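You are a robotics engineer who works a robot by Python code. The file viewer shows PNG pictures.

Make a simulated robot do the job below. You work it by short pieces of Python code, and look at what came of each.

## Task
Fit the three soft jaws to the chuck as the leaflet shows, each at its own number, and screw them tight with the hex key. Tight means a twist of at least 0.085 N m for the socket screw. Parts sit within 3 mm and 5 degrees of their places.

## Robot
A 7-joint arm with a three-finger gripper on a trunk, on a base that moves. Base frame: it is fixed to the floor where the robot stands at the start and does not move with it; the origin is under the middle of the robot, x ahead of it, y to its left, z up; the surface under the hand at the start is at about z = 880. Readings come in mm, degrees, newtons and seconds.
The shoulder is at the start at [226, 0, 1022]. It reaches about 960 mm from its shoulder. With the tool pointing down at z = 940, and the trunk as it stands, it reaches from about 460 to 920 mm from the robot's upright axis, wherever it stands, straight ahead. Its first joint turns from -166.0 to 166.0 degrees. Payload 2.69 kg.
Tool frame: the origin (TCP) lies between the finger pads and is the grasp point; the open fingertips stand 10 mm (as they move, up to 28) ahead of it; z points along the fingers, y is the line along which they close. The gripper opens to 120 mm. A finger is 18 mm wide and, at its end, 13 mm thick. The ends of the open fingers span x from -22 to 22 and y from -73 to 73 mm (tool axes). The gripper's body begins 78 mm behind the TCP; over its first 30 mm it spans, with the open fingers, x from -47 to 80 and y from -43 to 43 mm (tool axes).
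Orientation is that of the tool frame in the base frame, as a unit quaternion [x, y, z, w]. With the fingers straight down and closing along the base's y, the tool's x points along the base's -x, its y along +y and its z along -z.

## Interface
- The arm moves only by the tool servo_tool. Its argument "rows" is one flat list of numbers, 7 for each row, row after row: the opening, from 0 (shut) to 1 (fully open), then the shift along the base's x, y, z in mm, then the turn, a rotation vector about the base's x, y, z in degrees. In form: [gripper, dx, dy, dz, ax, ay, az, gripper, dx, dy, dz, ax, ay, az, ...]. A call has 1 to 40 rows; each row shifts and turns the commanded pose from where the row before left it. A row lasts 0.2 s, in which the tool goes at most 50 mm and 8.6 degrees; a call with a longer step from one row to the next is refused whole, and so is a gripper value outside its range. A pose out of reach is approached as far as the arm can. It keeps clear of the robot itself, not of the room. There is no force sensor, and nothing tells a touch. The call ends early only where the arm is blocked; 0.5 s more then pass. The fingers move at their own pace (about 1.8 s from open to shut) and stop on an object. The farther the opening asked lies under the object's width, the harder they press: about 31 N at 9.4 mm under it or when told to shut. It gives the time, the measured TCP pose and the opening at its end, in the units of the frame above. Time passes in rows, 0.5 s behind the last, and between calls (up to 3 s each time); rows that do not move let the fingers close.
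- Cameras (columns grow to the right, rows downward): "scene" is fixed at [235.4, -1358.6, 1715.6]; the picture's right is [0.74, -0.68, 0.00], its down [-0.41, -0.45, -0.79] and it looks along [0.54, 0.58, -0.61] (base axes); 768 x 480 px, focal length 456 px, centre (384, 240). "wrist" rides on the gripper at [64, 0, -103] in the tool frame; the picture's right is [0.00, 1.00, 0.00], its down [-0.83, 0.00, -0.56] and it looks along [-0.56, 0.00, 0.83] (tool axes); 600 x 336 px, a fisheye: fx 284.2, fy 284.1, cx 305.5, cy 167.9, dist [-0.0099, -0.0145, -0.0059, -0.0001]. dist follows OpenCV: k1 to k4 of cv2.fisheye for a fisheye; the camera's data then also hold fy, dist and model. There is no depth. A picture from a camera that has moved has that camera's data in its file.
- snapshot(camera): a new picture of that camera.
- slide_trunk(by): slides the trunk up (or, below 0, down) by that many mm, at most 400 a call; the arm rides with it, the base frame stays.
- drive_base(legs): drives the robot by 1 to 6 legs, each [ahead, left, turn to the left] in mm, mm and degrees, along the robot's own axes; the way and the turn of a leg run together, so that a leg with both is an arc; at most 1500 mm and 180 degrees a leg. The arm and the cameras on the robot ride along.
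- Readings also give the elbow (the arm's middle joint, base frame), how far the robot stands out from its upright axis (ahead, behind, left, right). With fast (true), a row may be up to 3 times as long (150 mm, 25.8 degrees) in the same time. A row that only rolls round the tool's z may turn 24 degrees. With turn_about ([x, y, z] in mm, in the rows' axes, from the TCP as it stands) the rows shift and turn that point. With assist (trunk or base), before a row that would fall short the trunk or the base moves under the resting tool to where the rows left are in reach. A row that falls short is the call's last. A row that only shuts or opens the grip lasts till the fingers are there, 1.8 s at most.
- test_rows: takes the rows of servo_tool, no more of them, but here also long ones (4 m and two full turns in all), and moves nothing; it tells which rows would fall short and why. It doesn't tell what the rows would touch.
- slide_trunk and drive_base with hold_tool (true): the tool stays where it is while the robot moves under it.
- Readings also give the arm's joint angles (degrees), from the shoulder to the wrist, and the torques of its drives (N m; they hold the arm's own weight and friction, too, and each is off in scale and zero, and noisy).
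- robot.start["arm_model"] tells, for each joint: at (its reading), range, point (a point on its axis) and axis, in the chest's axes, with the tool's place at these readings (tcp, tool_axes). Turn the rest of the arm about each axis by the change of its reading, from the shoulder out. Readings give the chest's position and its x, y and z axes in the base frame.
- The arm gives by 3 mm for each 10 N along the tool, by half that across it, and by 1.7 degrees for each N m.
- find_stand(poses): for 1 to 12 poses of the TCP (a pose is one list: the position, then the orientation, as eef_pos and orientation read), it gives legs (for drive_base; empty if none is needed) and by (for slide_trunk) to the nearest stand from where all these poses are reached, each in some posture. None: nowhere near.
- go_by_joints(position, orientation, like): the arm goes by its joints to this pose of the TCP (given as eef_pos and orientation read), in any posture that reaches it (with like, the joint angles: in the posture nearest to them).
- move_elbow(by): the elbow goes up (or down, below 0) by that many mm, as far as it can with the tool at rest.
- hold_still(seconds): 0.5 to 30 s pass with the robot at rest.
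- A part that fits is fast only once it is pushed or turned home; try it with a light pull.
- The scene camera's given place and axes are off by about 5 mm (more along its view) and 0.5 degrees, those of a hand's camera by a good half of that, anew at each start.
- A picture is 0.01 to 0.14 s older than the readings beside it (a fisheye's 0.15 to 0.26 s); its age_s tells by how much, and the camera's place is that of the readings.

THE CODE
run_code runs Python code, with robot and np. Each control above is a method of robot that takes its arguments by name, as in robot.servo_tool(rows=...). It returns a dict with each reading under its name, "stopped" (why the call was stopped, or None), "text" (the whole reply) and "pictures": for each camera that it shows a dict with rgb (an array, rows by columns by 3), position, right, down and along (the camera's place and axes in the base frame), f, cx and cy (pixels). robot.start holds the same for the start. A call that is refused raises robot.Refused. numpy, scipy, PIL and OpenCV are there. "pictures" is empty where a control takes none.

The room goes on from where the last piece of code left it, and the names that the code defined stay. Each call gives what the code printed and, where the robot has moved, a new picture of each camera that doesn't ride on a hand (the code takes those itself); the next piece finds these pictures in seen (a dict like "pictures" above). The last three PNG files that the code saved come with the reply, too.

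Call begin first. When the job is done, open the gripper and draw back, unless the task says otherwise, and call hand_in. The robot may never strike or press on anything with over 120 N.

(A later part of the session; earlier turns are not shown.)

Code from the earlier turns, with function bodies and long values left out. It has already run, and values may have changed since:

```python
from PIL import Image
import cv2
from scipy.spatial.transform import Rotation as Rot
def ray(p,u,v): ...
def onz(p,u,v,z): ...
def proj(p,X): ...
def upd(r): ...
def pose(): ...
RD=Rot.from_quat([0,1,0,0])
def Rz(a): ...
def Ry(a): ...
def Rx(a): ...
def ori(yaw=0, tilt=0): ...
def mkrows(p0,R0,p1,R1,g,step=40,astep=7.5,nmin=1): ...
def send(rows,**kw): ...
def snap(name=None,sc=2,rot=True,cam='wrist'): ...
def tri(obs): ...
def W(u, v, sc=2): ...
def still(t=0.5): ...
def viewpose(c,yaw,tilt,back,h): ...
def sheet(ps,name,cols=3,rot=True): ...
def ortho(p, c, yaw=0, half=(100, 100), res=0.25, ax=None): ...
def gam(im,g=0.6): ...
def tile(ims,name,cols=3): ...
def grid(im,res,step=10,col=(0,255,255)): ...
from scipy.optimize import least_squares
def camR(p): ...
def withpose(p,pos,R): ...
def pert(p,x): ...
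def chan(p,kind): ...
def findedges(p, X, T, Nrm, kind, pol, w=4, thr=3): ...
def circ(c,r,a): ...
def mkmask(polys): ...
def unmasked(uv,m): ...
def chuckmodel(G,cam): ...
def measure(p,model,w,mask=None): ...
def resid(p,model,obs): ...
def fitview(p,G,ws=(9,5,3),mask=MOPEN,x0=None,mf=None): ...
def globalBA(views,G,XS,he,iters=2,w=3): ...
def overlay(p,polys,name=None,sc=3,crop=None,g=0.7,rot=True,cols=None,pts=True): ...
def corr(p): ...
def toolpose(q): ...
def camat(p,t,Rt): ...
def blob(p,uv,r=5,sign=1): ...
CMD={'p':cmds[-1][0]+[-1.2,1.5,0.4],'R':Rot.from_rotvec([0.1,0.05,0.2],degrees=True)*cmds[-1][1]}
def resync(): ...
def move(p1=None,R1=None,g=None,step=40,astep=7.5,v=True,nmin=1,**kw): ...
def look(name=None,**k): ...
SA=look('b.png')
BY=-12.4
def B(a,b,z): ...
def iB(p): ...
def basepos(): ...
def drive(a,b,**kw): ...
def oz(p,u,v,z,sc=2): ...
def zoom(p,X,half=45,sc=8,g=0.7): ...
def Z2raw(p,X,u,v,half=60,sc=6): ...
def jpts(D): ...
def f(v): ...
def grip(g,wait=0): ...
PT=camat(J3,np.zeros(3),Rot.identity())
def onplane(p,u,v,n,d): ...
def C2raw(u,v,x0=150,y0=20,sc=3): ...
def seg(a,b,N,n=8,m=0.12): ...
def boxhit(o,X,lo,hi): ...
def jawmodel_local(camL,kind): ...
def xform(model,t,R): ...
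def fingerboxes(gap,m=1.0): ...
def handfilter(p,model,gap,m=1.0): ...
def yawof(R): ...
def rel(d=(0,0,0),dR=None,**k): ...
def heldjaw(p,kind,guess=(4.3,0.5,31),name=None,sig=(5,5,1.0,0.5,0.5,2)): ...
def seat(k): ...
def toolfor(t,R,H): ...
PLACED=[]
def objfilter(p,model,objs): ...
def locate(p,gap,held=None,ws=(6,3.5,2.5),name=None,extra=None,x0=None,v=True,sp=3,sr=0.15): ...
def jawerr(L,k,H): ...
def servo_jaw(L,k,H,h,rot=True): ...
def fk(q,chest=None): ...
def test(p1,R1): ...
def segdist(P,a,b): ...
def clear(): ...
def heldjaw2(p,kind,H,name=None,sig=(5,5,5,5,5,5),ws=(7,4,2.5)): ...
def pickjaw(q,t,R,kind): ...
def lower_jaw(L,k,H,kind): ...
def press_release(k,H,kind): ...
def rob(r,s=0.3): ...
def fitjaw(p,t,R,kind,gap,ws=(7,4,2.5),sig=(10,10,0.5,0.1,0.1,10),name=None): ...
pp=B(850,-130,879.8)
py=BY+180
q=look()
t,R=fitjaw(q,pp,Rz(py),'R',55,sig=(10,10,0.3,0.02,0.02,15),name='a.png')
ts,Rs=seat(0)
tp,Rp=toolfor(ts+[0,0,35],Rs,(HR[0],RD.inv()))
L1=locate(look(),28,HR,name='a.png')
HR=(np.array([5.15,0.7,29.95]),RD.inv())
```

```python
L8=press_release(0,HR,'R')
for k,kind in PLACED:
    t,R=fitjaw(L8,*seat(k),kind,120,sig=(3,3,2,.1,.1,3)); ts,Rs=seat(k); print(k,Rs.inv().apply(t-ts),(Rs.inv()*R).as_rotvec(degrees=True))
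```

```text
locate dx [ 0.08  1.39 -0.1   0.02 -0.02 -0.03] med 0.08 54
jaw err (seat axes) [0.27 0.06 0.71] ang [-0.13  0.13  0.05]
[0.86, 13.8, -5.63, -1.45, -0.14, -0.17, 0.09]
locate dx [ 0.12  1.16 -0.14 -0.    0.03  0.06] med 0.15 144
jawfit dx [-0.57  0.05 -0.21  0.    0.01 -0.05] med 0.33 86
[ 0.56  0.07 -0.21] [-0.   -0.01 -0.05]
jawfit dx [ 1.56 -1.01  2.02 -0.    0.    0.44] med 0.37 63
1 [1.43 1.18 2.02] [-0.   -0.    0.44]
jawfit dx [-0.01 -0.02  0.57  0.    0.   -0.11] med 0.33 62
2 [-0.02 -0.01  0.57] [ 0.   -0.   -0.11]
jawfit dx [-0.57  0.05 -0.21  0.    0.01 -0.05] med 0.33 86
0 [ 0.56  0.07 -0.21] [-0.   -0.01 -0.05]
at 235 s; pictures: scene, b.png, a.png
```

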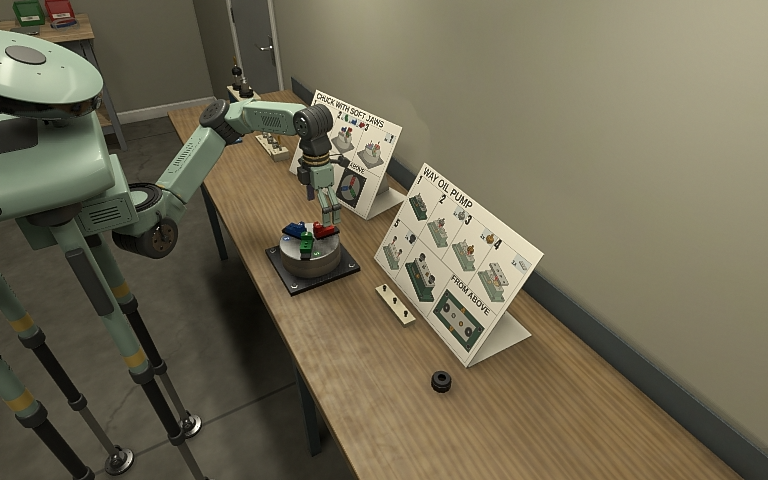

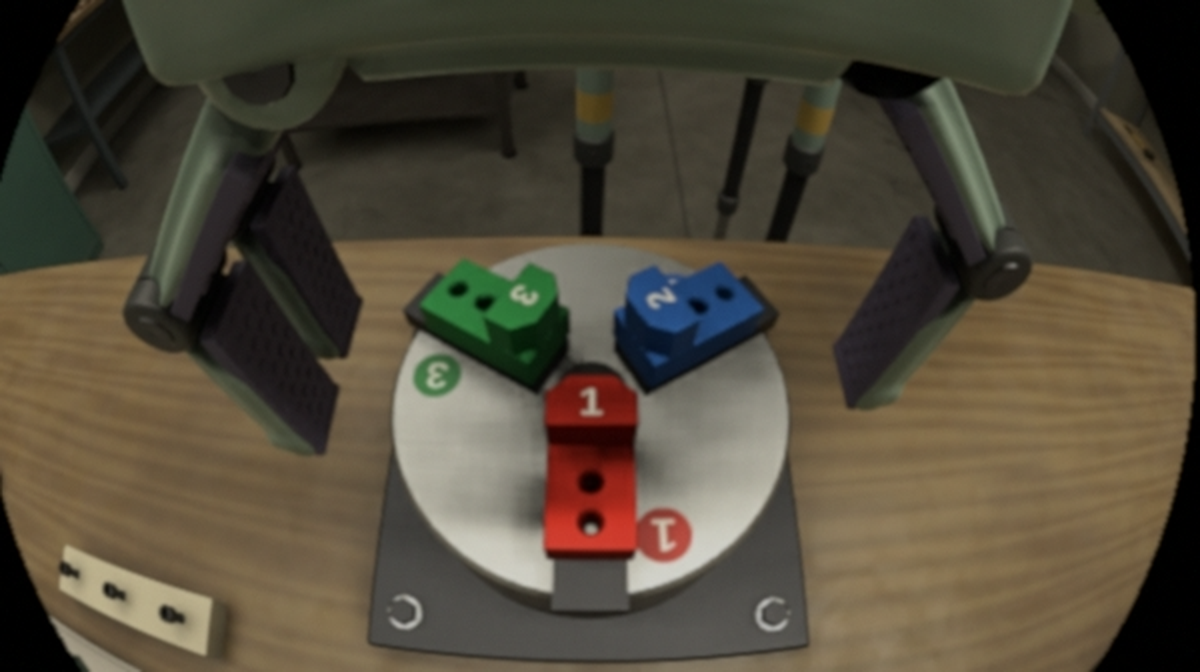

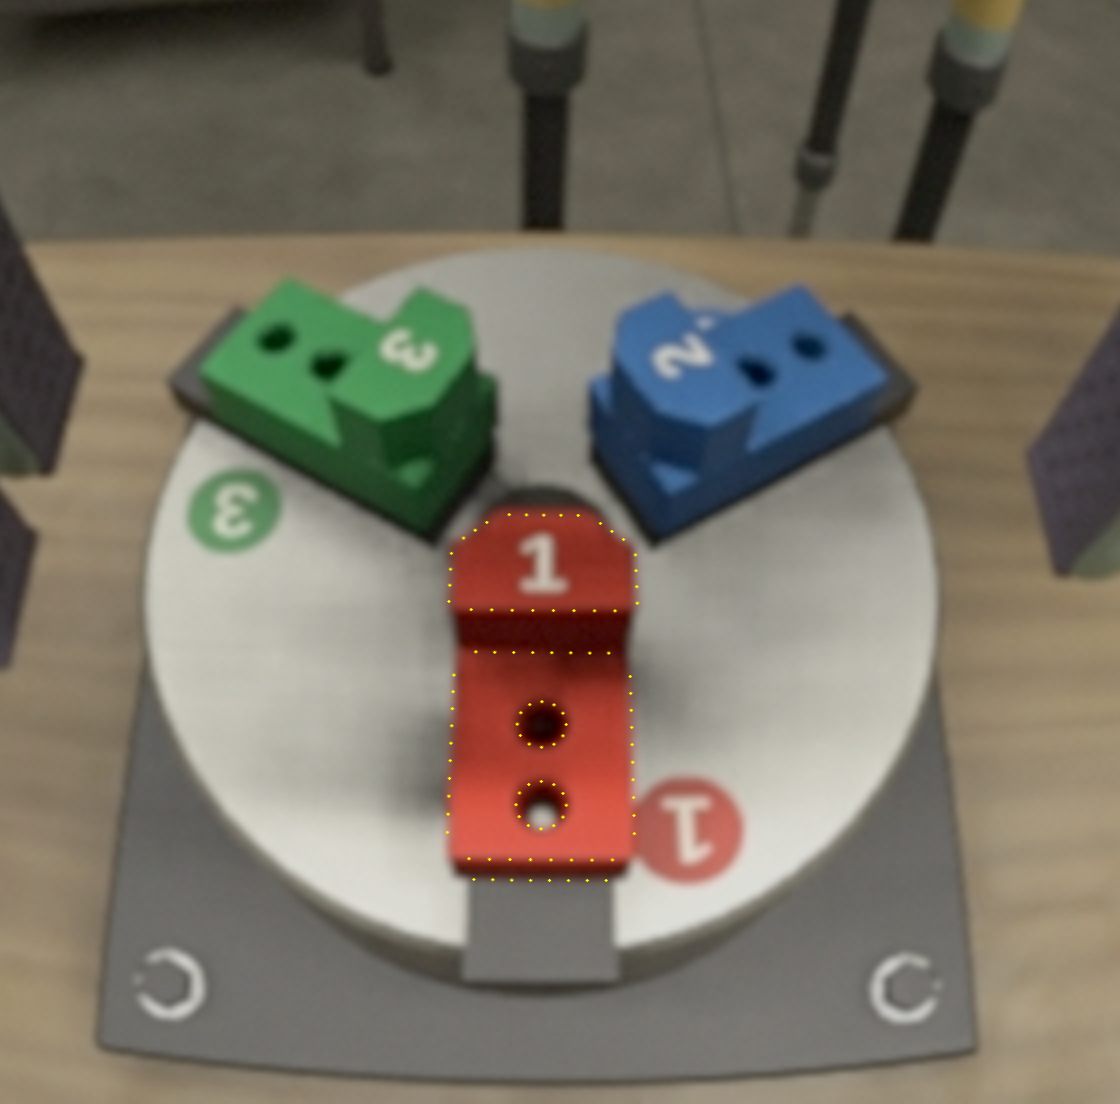

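```python
move(B(820,-400,1075),ori(BY+90)); move(B(820,-480,1075),ori(BY))
drive(260,-330,hold_tool=True)
move(B(900,-595,1000),ori(BY)); clear()
move(B(925,-595,955),ori(BY)); clear(); SB=look('a.png')
for u in (501,617,732): print(iB(oz(SA,u,350,908)))
```

```text
at [ 715.6 -566.7 1076. ] err [0.62 0.05 1.  ] aerr [ 0.14 -0.18 -0.1 ] gap 119.8 q [-27.4, 111.9, 61.1, 104.4, 60.0, 110.1, 3.1] t 238.1
at [ 699.1 -646.4 1075.2] err [ 1.3  -1.51  0.2 ] aerr [ 0.09 -0.24 -0.34] gap 119.8 q [-13.2, 111.4, 64.7, 96.1, 64.5, 111.1, 88.9] t 240.8
base (array([ 259.41, -330.91]), -11.2) stopped None tool [ 820.71 -479.96 1074.5 ] elbow [ 782.26 -163.03 1143.4 ] 244.0
at [ 754.4 -775.7 1000.6] err [ 3.16 -1.32  0.6 ] aerr [ 0.11 -0.01 -0.12] gap 119.8 q [-16.7, 109.1, 75.6, 94.0, 69.6, 102.3, 99.1] t 245.4
elbow [ 814.09 -256.27 1147.96] wrist [ 901.83 -595.9  1236.31] dist upper/fore/hand [320, 262, 252, 133]
at [ 775.9 -780.4  955.4] err [ 0.25 -0.65  0.4 ] aerr [ 0.    0.   -0.12] gap 119.8 q [-16.5, 105.4, 79.6, 93.4, 73.9, 99.2, 101.5] t 246.3
elbow [ 822.39 -255.61 1123.58] wrist [ 925.69 -595.8  1190.2 ] dist upper/fore/hand [303, 234, 208, 89]
[ 949.14 -553.82  908.  ]
[ 949.81 -603.86  908.  ]
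[ 950.26 -654.46  908.  ]
at 247 s; pictures: scene, a.png
```

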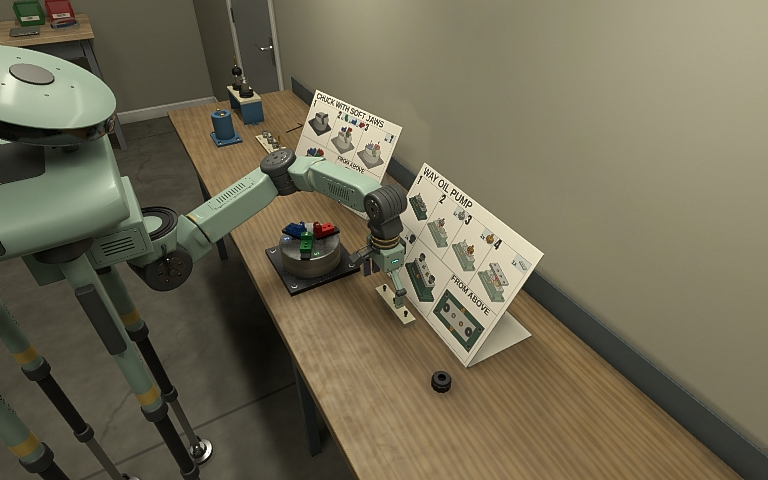

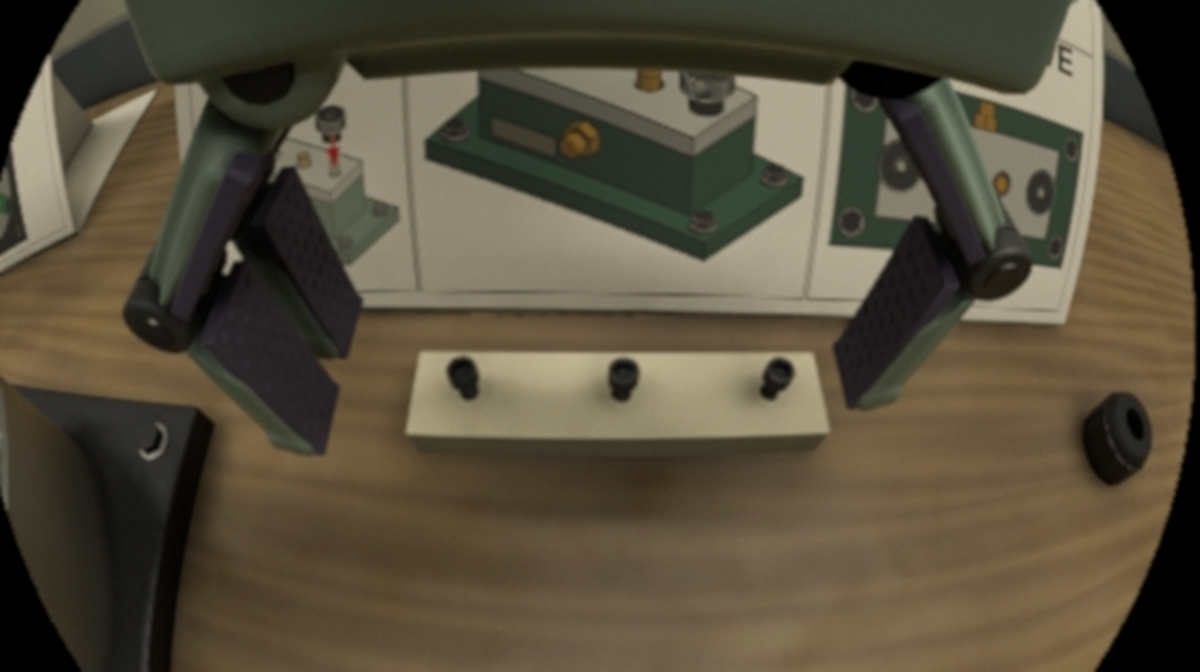

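```python
grip(50/120)
move(B(935,-603,950),ori(BY,25)); SC=look()
move(B(948,-605,950),ori(BY+60)); SD=look()
move(B(948,-603,950),ori(BY-45)); SE=look()
Xs=B(949,-604,905)
tile([zoom(p,Xs,25,14,0.5) for p in (SB,SC,SD,SE)],'a.png',2); sheet([SB,SC,SD,SE],'b.png',2)
```

```text
at [ 784.1 -790.6  951.6] err [ 0.4  -0.89  1.6 ] aerr [ 0.11 -0.12  0.19] gap 49.8 q [-19.3, 110.9, 82.7, 109.9, 93.0, 89.8, 89.1] t 249.2
at [ 796.5 -795.2  949.7] err [ 0.53 -0.74 -0.3 ] aerr [-0.05  0.1   0.05] gap 49.8 q [-14.1, 107.1, 83.4, 87.6, 72.9, 97.0, 45.4] t 251.9
at [ 797.8 -793.2  951.3] err [ 1.4 -0.7  1.3] aerr [-0.05  0.16 -0.09] gap 49.8 q [-13.6, 103.2, 79.2, 87.7, 76.8, 101.0, 149.4] t 255.7
at 256 s; pictures: scene, a.png, b.png
```

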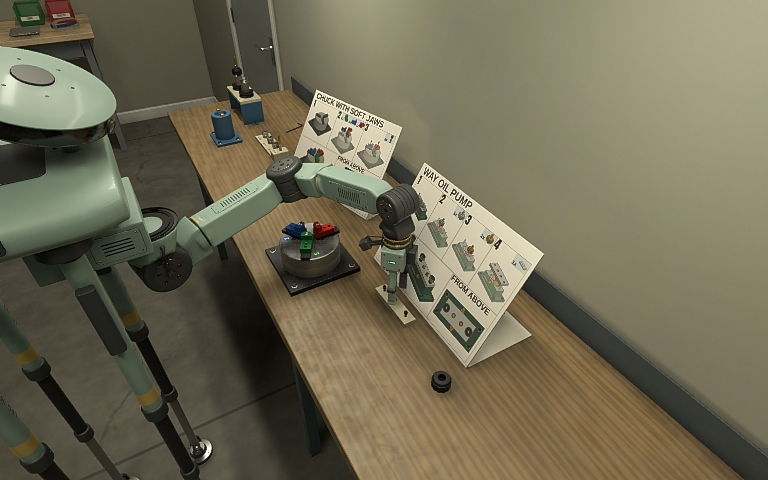

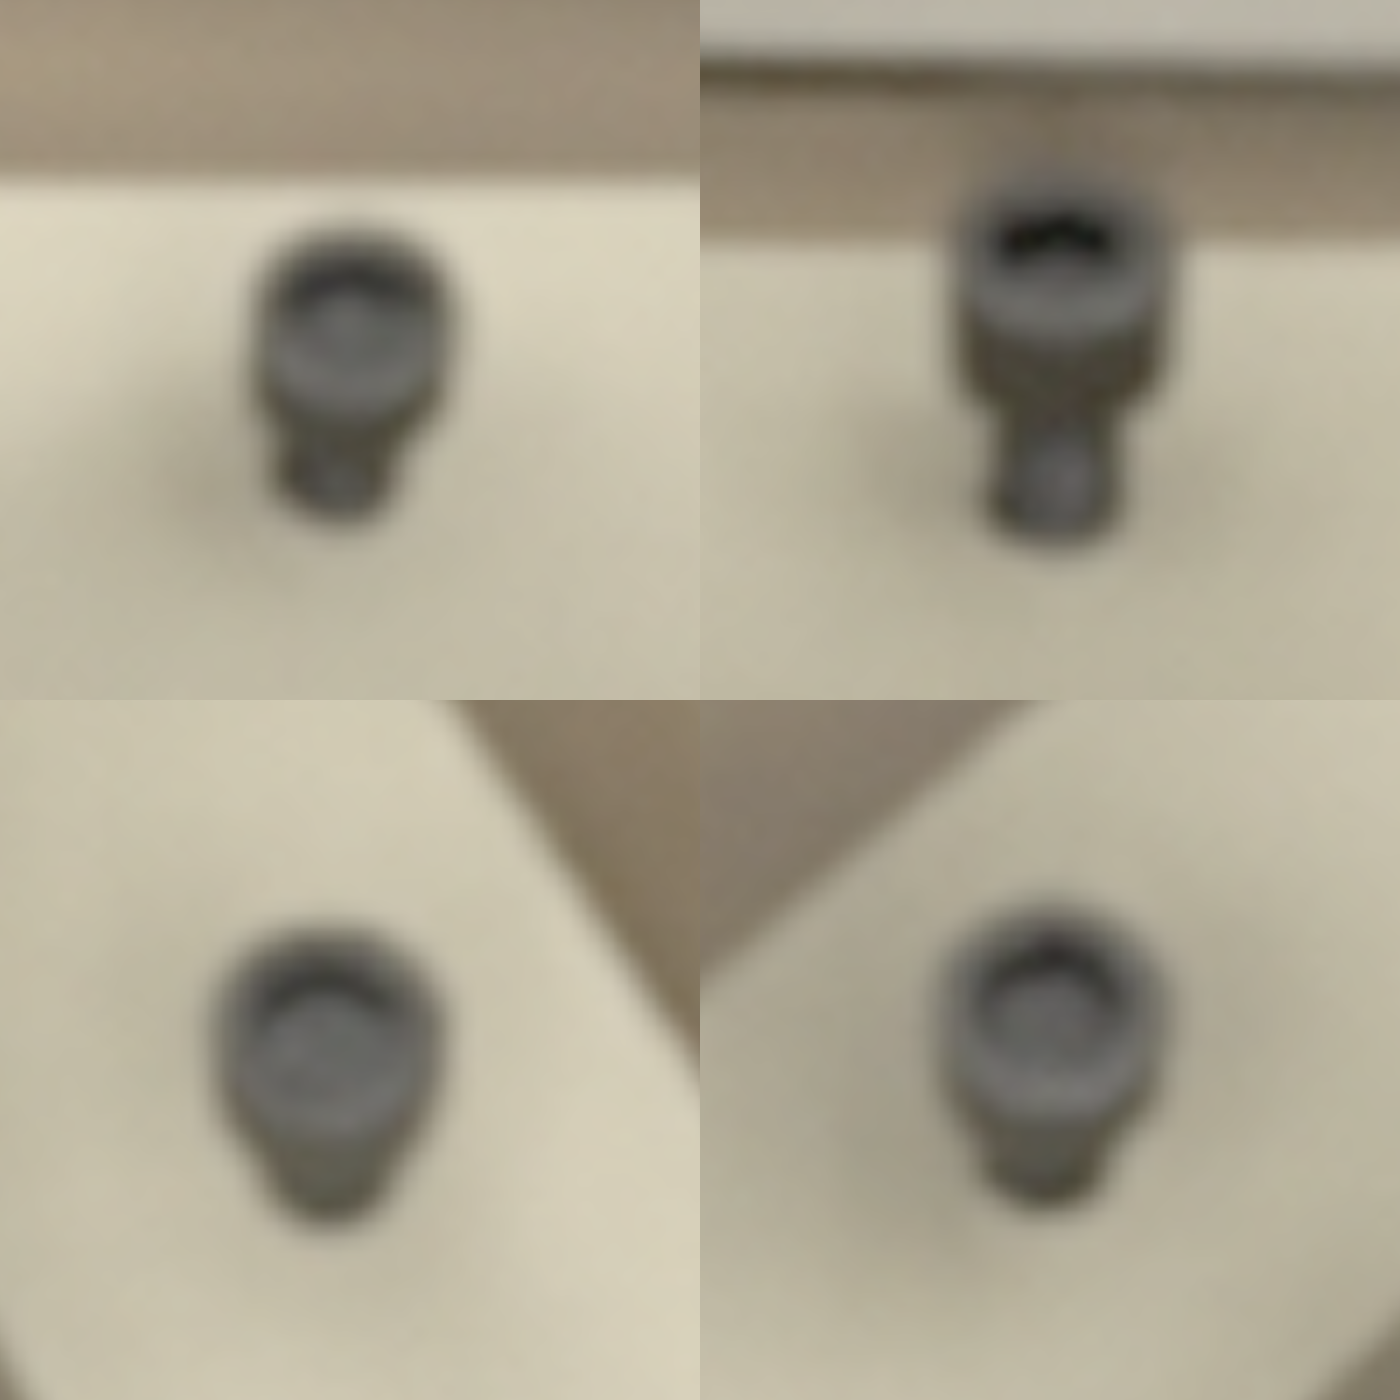

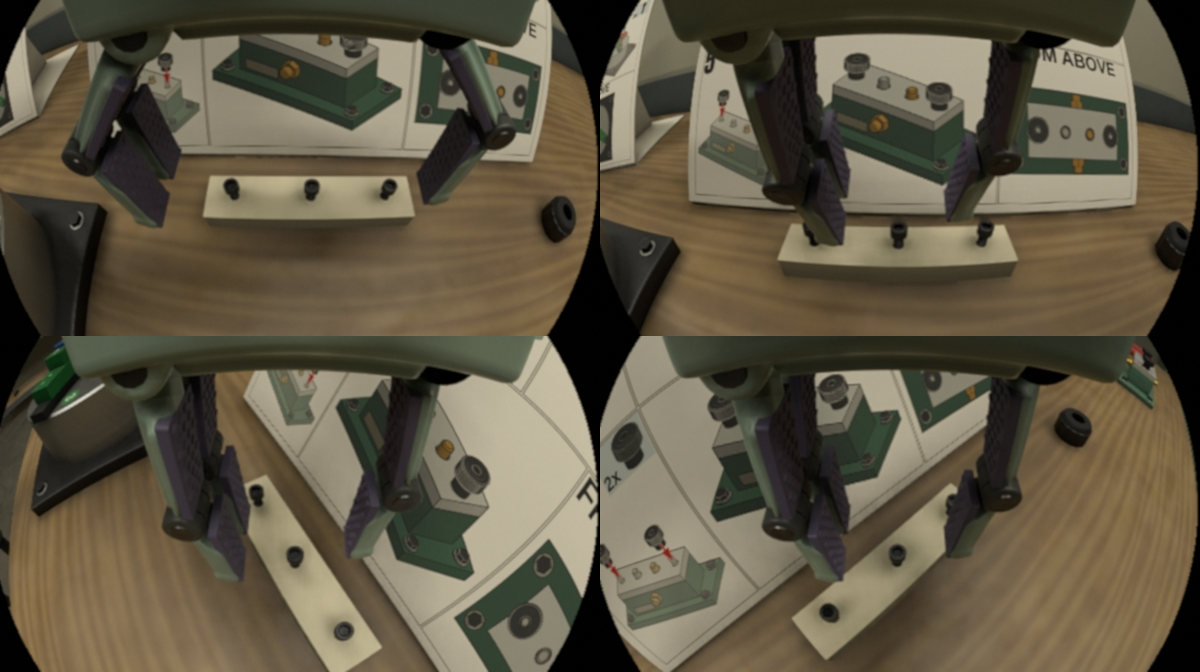

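```python
SV=[SB,SC,SD,SE]
tops=[(356,322),(365,258),(328,335),(353,313)]; bases=[(334,472),(355,508),(328,478),(345,462)]
X,r=tri([(p,*Z2raw(p,Xs,*a,25,14)) for p,a in zip(SV,tops)]); print(iB(X),r); stop=X
X2,r=tri([(p,*Z2raw(p,Xs,*a,25,14)) for p,a in zip(SV,bases)]); print(iB(X2),r)
for p,w in zip(SV,(205,226,232,226)): print(w/14/284.2*np.linalg.norm(p['position']-X))
print('shank',125/14/284.2*np.linalg.norm(SC['position']-X))
ims=[grid(gam(ortho(SC,X,half=(20,20),res=0.05,ax=([0,0,1],B(0,-1,0))),0.5),0.05,5)]
tile(ims,'a.png',1)
X3,r=tri([(SB,*W(407,433)),(SC,*W(2*179,2*262)),(SA,*W(457,398))]); print(iB(X3),r)
X3,r=tri([(SB,*W(829,431)),(SC,*W(2*418,2*260)),(SA,*W(772,400)),(SE,*W(2*192,2*(618-336)))][:3]); print(iB(X3),r)
```

```text
[ 948.17 -604.22  909.78] [0.86 1.56 1.49 1.25]
[ 948.29 -604.08  895.02] [0.48 1.64 1.93 1.26]
8.985126614183915
8.967385944985418
9.224113200522568
9.03329268666579
shank 4.959837358952112
[ 933.62 -533.49  892.33] [0.64 1.37 0.46]
[ 930.7  -672.48  898.7 ] [0.53 0.3  0.52]
at 256 s; pictures: a.png
```

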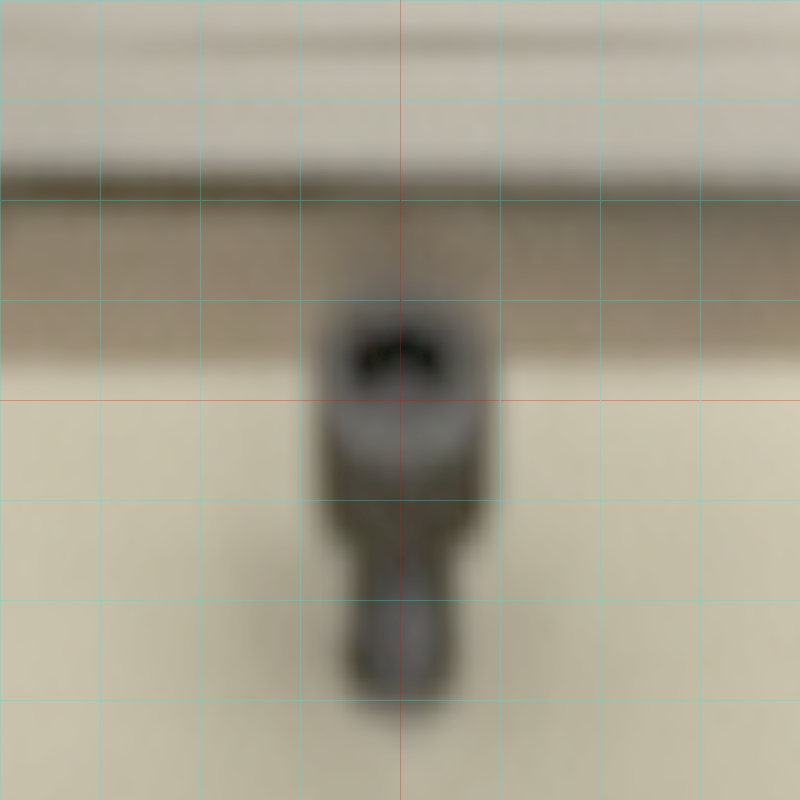

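```python
SD_=dict(rh=4.4,hh=5.0,rs=2.5,L=25.)
def screwmodel_local(camL,shank=9,tip=False,sides=True):
    # origin: top centre of the head, z up
    a0=np.degrees(np.arctan2(camL[1],camL[0])); rh,hh,rs=SD_['rh'],SD_['hh'],SD_['rs']; out=[]
    out.append((*circ([0,0,0],rh,a0+np.arange(100,261,10.) if sides else a0+np.arange(130,231,10.)),'g',1,'e'))
    if sides:
        for s in (1,-1):
            N=Rz(a0+90*s).apply([1,0,0])
            out.append((*seg(rh*N,rh*N+[0,0,-hh],N,4),'g',1,'e'))
    for s in (1,-1):
        N=Rz(a0+90*s).apply([1,0,0]); el=np.arctan2(camL[2],np.hypot(camL[0],camL[1])); z0=-hh-np.sqrt(rh**2-rs**2)*np.tan(el)-1
        if -shank<z0-1: out.append((*seg(rs*N+[0,0,z0],rs*N+[0,0,-shank],N,8,0.05),'g',1,'e'))
    if tip: out.append((*circ([0,0,-SD_['L']],rs,a0+np.arange(-50,51,12.5)),'g',1,'e'))
    return out
def fitobj(p,t,R,mf,gap=None,ws=(5,3,2),sig=(5,5,0.3,0.05,0.05,0.05),name=None,half=30,sc=12,v=True):
    x=np.zeros(6); t=np.array(t,float)
    for w in ws:
        tt,RR=t+x[:3],Rot.from_rotvec(x[3:],degrees=True)*R
        mw=xform(mf(RR.inv().apply(p['position']-tt)),tt,RR)
        if gap is not None: mw=handfilter(p,mw,gap,0.0)
        obs=measure(p,mw,w); ml=xform(mw,-RR.inv().apply(tt),RR.inv())
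        g=lambda x:resid(p,xform(ml,t+x[:3],Rot.from_rotvec(x[3:],degrees=True)*R),obs)
        x=least_squares(lambda x:np.r_[0.5*rob(g(x)),x/np.array(sig)],x).x
    tt,RR=t+x[:3],Rot.from_rotvec(x[3:],degrees=True)*R; r=g(x)
    if v: print('fit dx',x,'med',np.median(np.abs(r)).round(2),'mean',r.mean().round(2),len(r))
    if name: Image.fromarray(zoomo(p,tt,[m[0] for m in xform(ml,tt,RR)],half,sc)).save(name)
    return tt,RR
def zoomo(p,X,polys,half=30,sc=12,g=0.55,cols=None):
    im=zoom(p,X,half,sc,g); c=proj(p,X)[0]
    for i,P in enumerate(polys):
        for u in proj(p,P):
            d=(c-u+half)*sc; cv2.circle(im,(int(round(d[0])),int(round(d[1]))),2,cols[i] if cols else (255,255,0),-1)
    return im
for p in SV:
    t,R=fitobj(p,stop,Rot.identity(),lambda c:screwmodel_local(c,12)); print(iB(t))
ZT=909.7
grip(30/120)
def hover_screw(b):
    s=B(948.2,b,ZT); yaw=BY
    move(s+Rz(yaw).apply([6.5,0,40]),ori(yaw)); q=look()
    t,R=fitobj(q,s,Rot.identity(),lambda c:screwmodel_local(c,12),name='a.png'); print(iB(t)); return q,t
q,t=hover_screw(-554.2)
```

```text
fit dx [-0.01  0.26  0.03  0.    0.    0.  ] med 0.18 mean -0.15 25
[ 948.1  -603.98  909.82]
fit dx [ 0.07 -0.21  0.1   0.    0.    0.  ] med 0.49 mean -0.41 41
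[ 948.28 -604.41  909.88]
fit dx [-0.47 -0.09  0.04 -0.    0.   -0.  ] med 0.21 mean -0.27 25
[ 947.73 -604.41  909.83]
fit dx [ 0.78  0.14  0.04  0.    0.   -0.  ] med 0.19 mean -0.27 25
[ 948.9  -603.92  909.83]
at [ 813.6 -747.   950.6] err [ 0.18 -0.72  0.9 ] aerr [-0.25 -0.2   0.11] gap 29.6 q [-21.5, 105.6, 80.5, 92.2, 74.0, 98.3, 107.7] t 258.6
fit dx [-0.91 -0.06  0.03  0.    0.   -0.  ] med 0.1 mean -0.18 25
[ 947.32 -554.46  909.73]
at 259 s; pictures: scene, a.png
```

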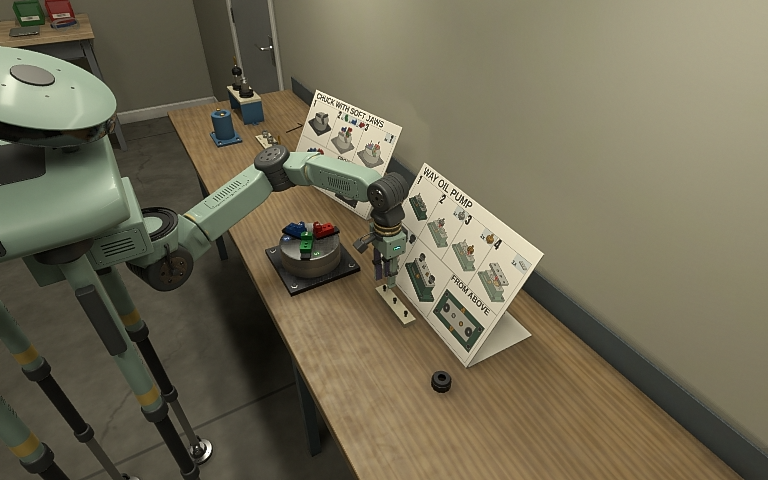

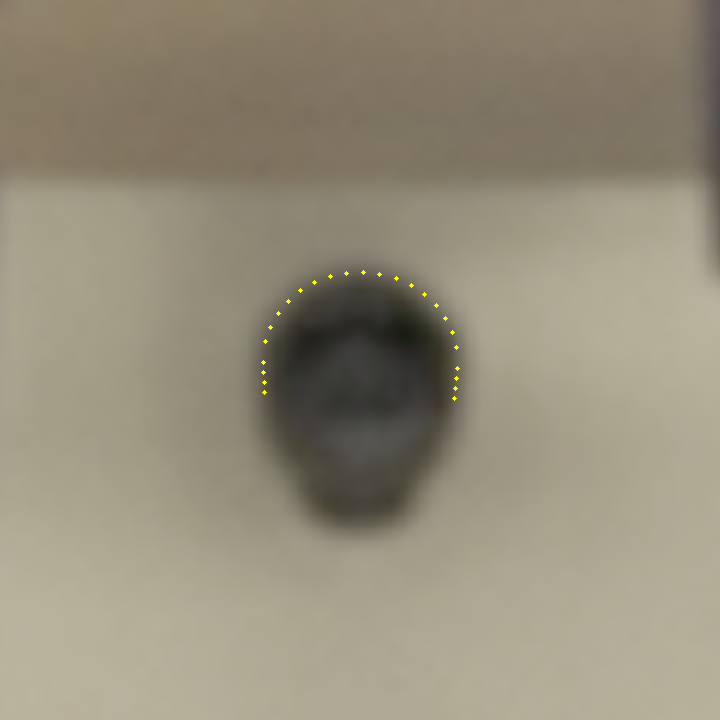

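```python
SD_['rh']=4.55
HS0=np.array([6.5,0.6,21.8])
def grab_screw(q,t):
    grip(20/120)
    tt,Rt=q['tool']; tp=t-Rt.apply(HS0); rel(tp-tt,step=8,v=False)
    q=look(); t2,R=fitobj(q,t,Rot.identity(),lambda c:screwmodel_local(c,12),name='a.png'); tt,Rt=q['tool']; h=Rt.inv().apply(t2-tt); print('rel',h)
    e=Rt.apply(h-HS0)
    if np.hypot(e[0],e[1])>0.5:
        rel([e[0],e[1],0],v=False); q=look(); t2,R=fitobj(q,t,Rot.identity(),lambda c:screwmodel_local(c,12),name='a.png'); tt,Rt=q['tool']; h=Rt.inv().apply(t2-tt); print('rel',h)
    return q
q=grab_screw(q,t)
r=grip(0,1); print('gap',r['finger_gap']); q1=look()
rel([0,0,25],step=5); q2=look()
def toolzoom(q,Xt=(6.5,0.6,30),half=45,sc=8,g=0.55):
    tt,Rt=q['tool']; return zoom(q,tt+Rt.apply(Xt),half,sc,g)
tile([toolzoom(x) for x in (q,q1,q2)],'b.png',3); print(q2['gap'])
```

```text
fit dx [ 1.34  1.    0.03 -0.    0.   -0.  ] med 0.09 mean -0.1 25
rel [ 6.36  1.6  21.29]
fit dx [ 0.51  0.1   0.02 -0.    0.   -0.  ] med 0.11 mean -0.03 25
rel [ 5.67  0.22 22.15]
gap 9.9
at [ 813.9 -747.5  957.1] err [ 0.6  -1.9   1.76] aerr [-0.24 -0.09 -0.  ] gap 9.9 q [-21.3, 106.0, 80.1, 91.8, 73.6, 98.8, 108.0] t 265.0
9.9
at 265 s; pictures: scene, a.png
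```

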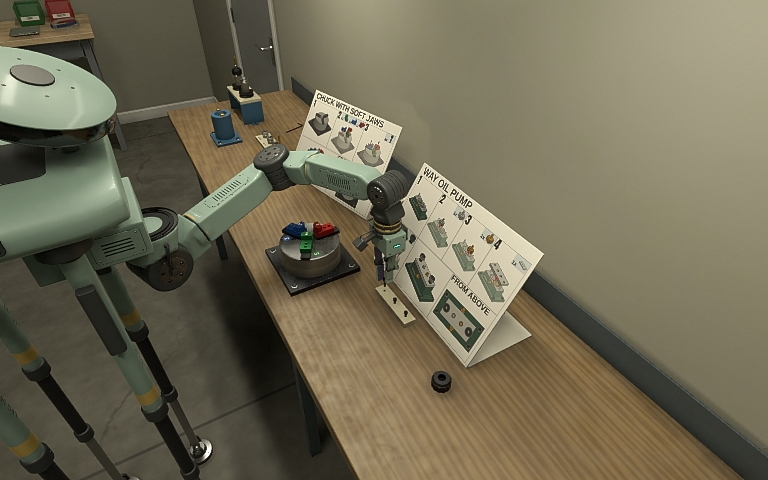

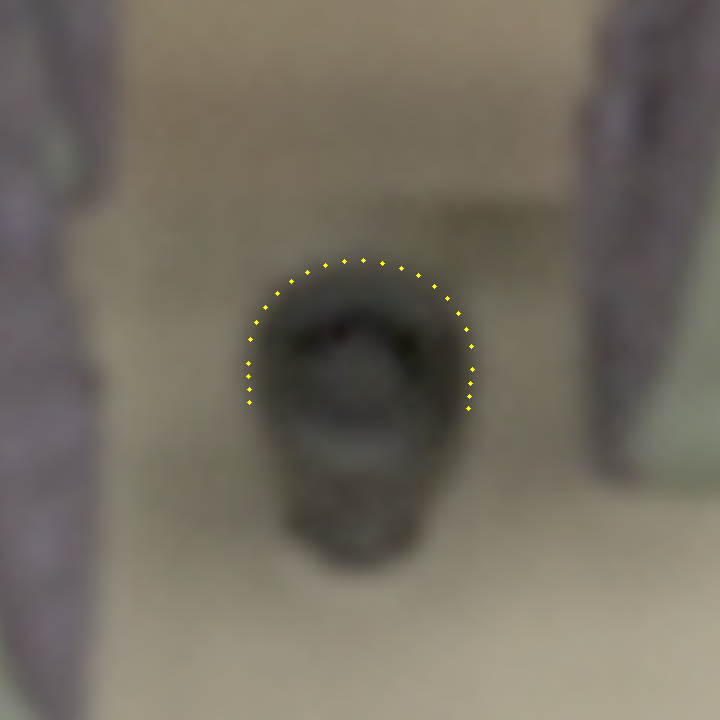

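```python
tile([toolzoom(x,half=40,sc=8) for x in (q,q1,q2)],'b2.png',3)
qq=dict(PT); qq['rgb']=q2['rgb']
Image.fromarray(grid(gam(ortho(qq,[5.7,0,30],half=(25,30),res=0.06,ax=([0,0,-1],[0,-1,0])),0.55),0.06,5)).save('c.png')
```

```text
at 265 s; pictures: b2.png, c.png
```

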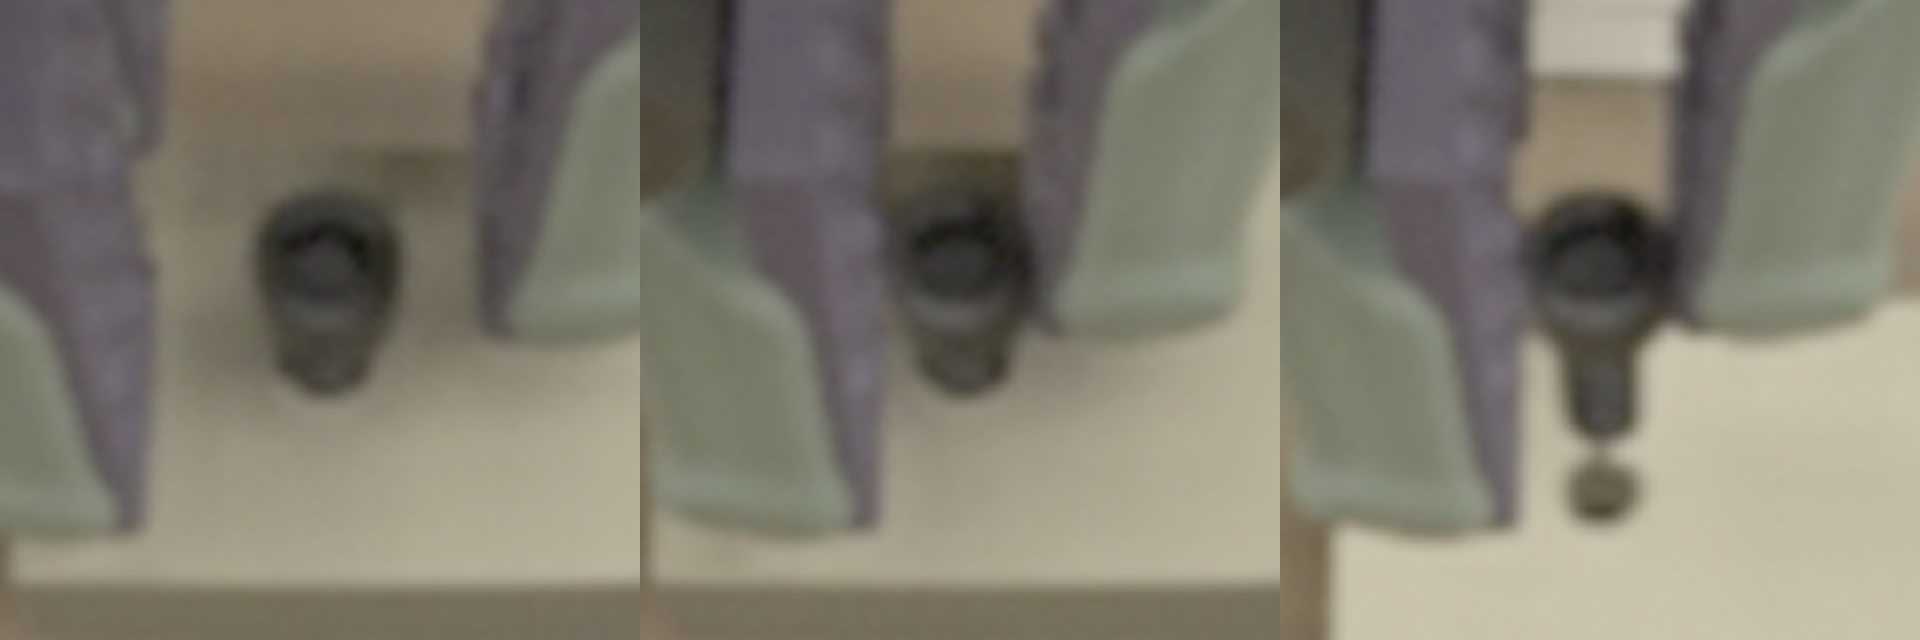

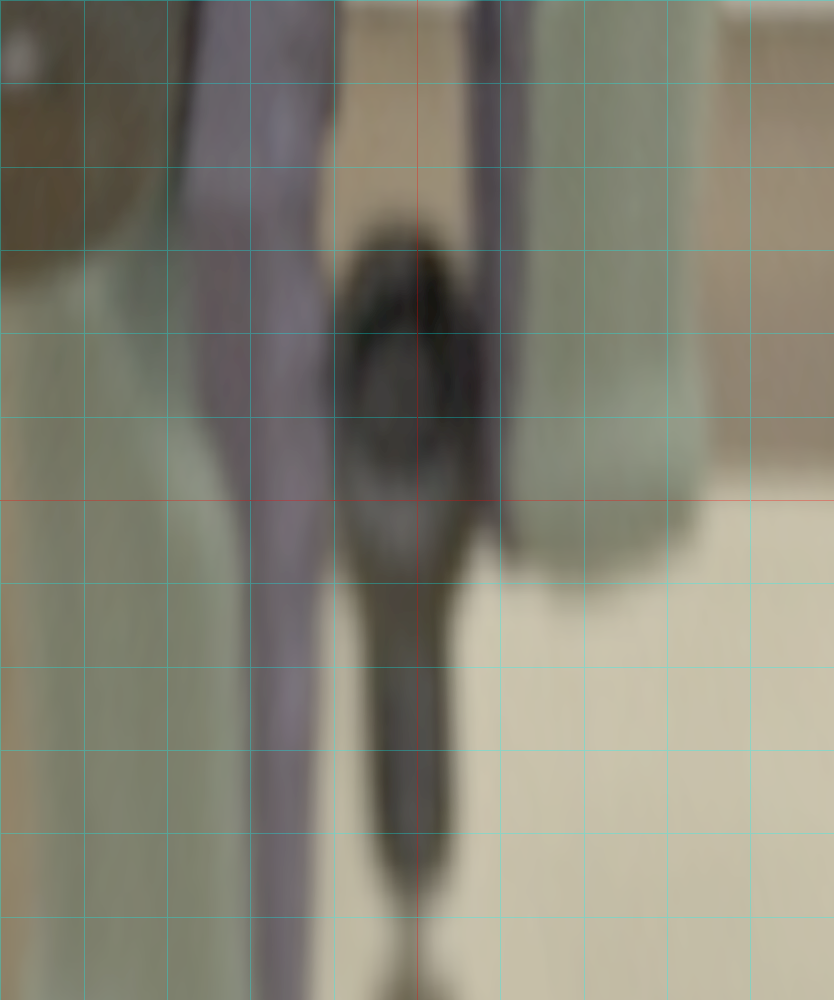

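```python
SD_['L']=26.2
def hole(k): 
    ts,Rs=seat(k); return ts+Rs.apply([0.15,0,15.5])
def heldscrew(q,H=None,name=None):
    tt,Rt=q['tool']; H=H or (np.array([5.7,0.8,22.1]),RD.inv())
    t,R=fitobj(q,tt+Rt.apply(H[0]),Rt*H[1],lambda c:screwmodel_local(c,24,tip=True,sides=False),ws=(3,2),sig=(1,1,0.3,1.5,1.5,0.01),name=name)
    tl=Rt.inv().apply(t-tt); Rl=Rt.inv()*R; tip=tl+Rl.apply([0,0,-SD_['L']]); print('head',tl,'tip',tip); return tl,Rl,tip
h=heldscrew(q2,name='c.png'); TIP=np.array([5.7,h[2][1],48.3])
rel([0,0,70],v=False)
def go_over(k,yaw,hgt=14):
    Rp=ori(yaw); tp=hole(k)+[0,0,hgt]-Rp.apply(TIP)
    move([CMD['p'][0],CMD['p'][1],1075],v=False); move([tp[0],tp[1],1075],Rp); move(tp,Rp,step=15)
def tiperr(L,k):
    tt,Rt=L['tool']; e=tt+Rt.apply(TIP)-hole(k); print('tip err (fwd,left,up)',Rz(yawof(Rt*RD.inv())).inv().apply(e),'tilt',np.degrees(Rt.apply([0,0,1])[:2])); return e
def showtip(L,k,name):
    tt,Rt=L['tool']; Image.fromarray(zoomo(L,hole(k),[circ(hole(k),3.8,np.arange(0,360,20.))[0],circ(tt+Rt.apply(TIP),2.5,np.arange(0,360,30.))[0]],40,10,cols=[(255,255,0),(255,0,255)])).save(name)
go_over(2,47.6)
L=locate(look(),10,name='a.png'); e=tiperr(L,2); showtip(L,2,'b.png')
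```

```text
fit dx [ 0.02  0.13  0.03 -1.31 -0.2  -0.  ] med 0.38 mean -0.26 36
head [ 5.71  0.93 22.07] tip [ 5.5   0.37 48.27]
at [ 716.4 -547.7 1075.7] err [-0.43 -1.36  0.7 ] aerr [ 0.05 -0.1   0.41] gap 9.9 q [-58.3, 116.8, 57.2, 114.8, 51.0, 104.6, 51.1] t 269.6
at [ 717.6 -547.3 1046.1] err [ 0.77 -0.96  1.  ] aerr [ 0.05 -0.1   0.3 ] gap 9.9 q [-58.7, 114.5, 59.6, 118.6, 53.5, 102.0, 50.2] t 270.4
locate dx [-0.2   0.19  0.01  0.04 -0.01 -0.02] med 0.09 69
tip err (fwd,left,up) [-0.03 -0.84 15.26] tilt [0.14 0.09]
at 271 s; pictures: scene, c.png, a.png, b.png
```

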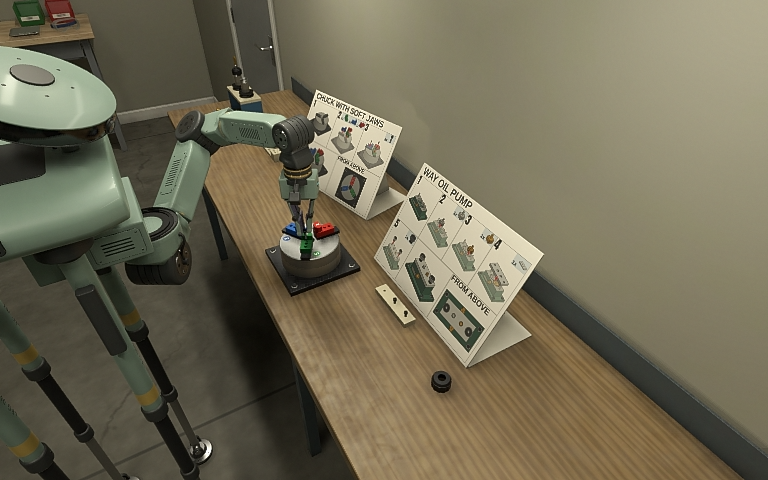

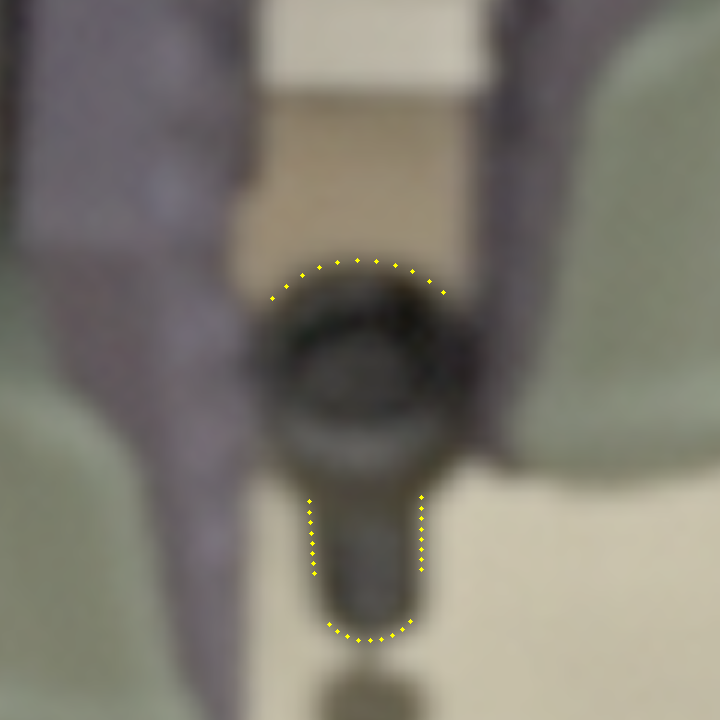

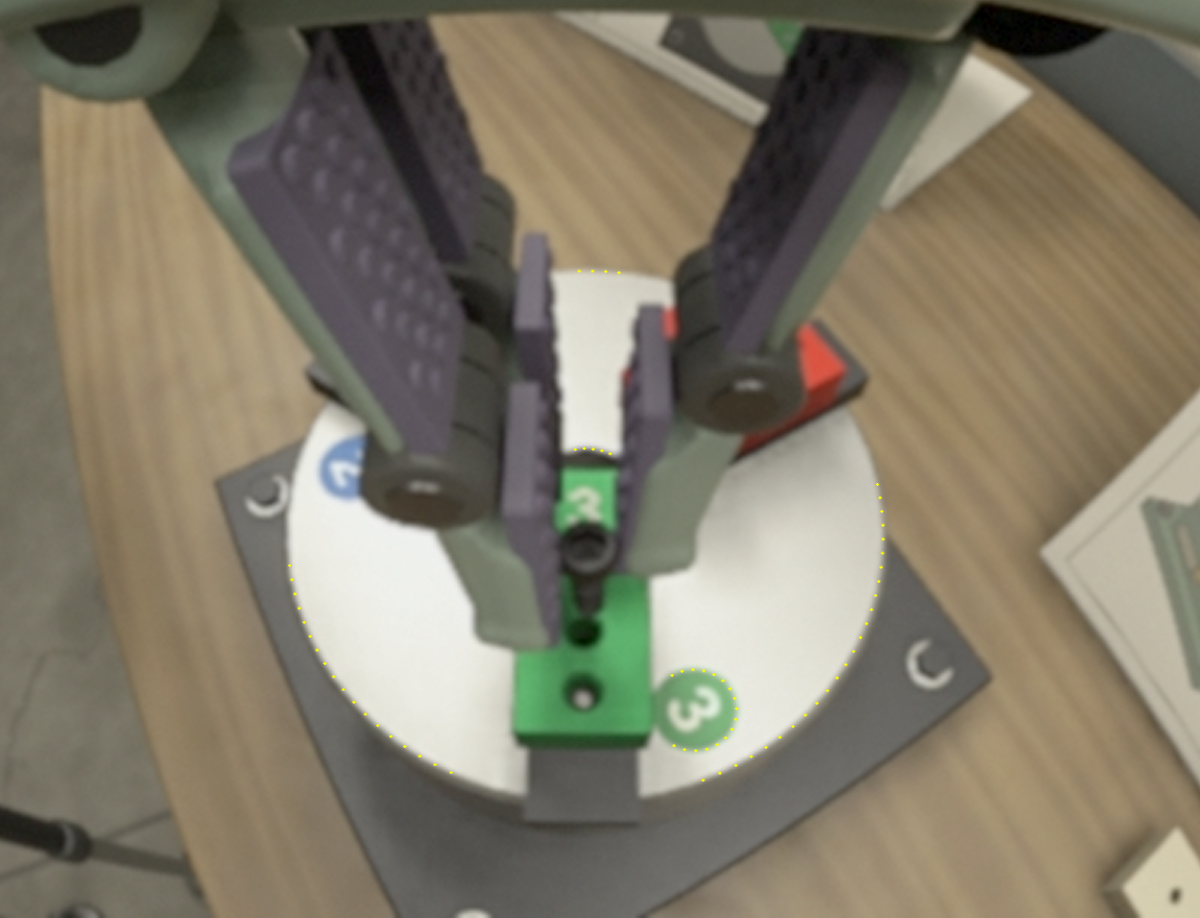

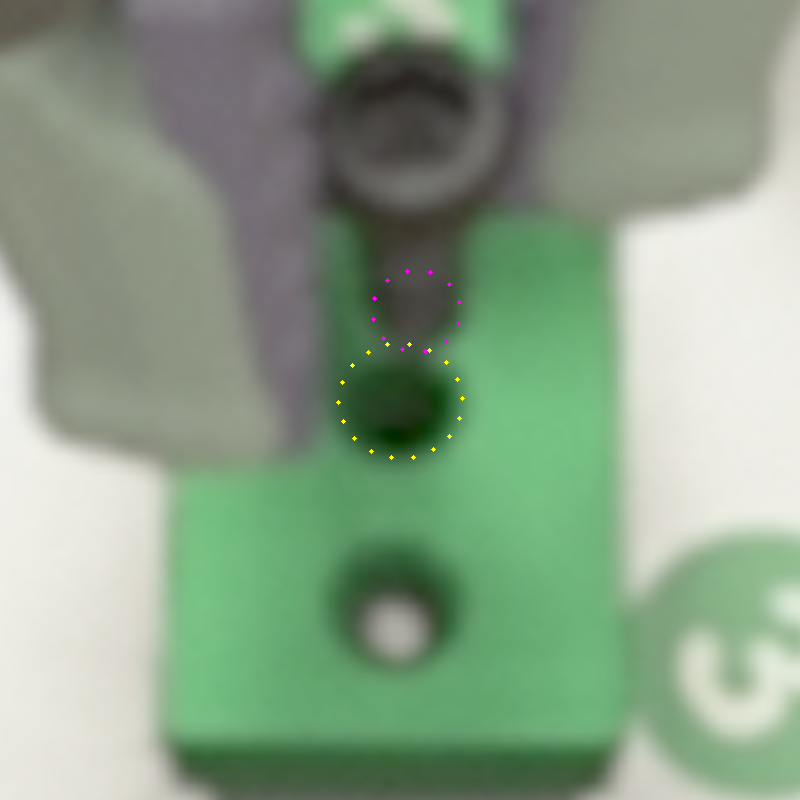

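```python
def insert_screw(e,k):
    rel([-e[0],-e[1],4-e[2]],step=5,v=False); L=locate(look(),10); e=tiperr(L,k)
    rel([-0.6*e[0],-0.6*e[1],1.5-e[2]],step=3,v=False); L=locate(look(),10); e=tiperr(L,k); La=L
    rel([-0.5*e[0],-0.5*e[1],-4.0-e[2]],step=1.5,v=False); L=locate(look(),10); e=tiperr(L,k); print(La['tq'],L['tq'])
    ims=[]
    for x in (La,L):
        tt,Rt=x['tool']; ims.append(zoomo(x,hole(k),[circ(hole(k),3.8,np.arange(0,360,20.))[0],circ(tt+Rt.apply(TIP+[0,0,-26.2]),4.5,np.arange(0,360,30.))[0]],40,10,cols=[(255,255,0),(255,0,255)]))
    tile(ims,'a.png',2); return L
L=insert_screw(e,2)
```

```text
locate dx [ 0.15  0.49  0.02  0.05 -0.01 -0.04] med 0.12 65
tip err (fwd,left,up) [-0.18  0.31  3.92] tilt [0.12 0.11]
locate dx [ 0.31 -0.06  0.73  0.02  0.   -0.  ] med 0.11 64
tip err (fwd,left,up) [-0.23  0.27  1.48] tilt [0.17 0.12]
locate dx [ 0.25 -0.17  0.04  0.03 -0.   -0.02] med 0.09 62
tip err (fwd,left,up) [-0.19 -0.02 -3.86] tilt [0.1  0.12]
[0.62, 12.62, -6.64, -3.33, -0.05, 0.02, 0.09] [0.7, 12.7, -6.64, -3.16, -0.05, 0.02, 0.09]
at 275 s; pictures: scene, a.png
```

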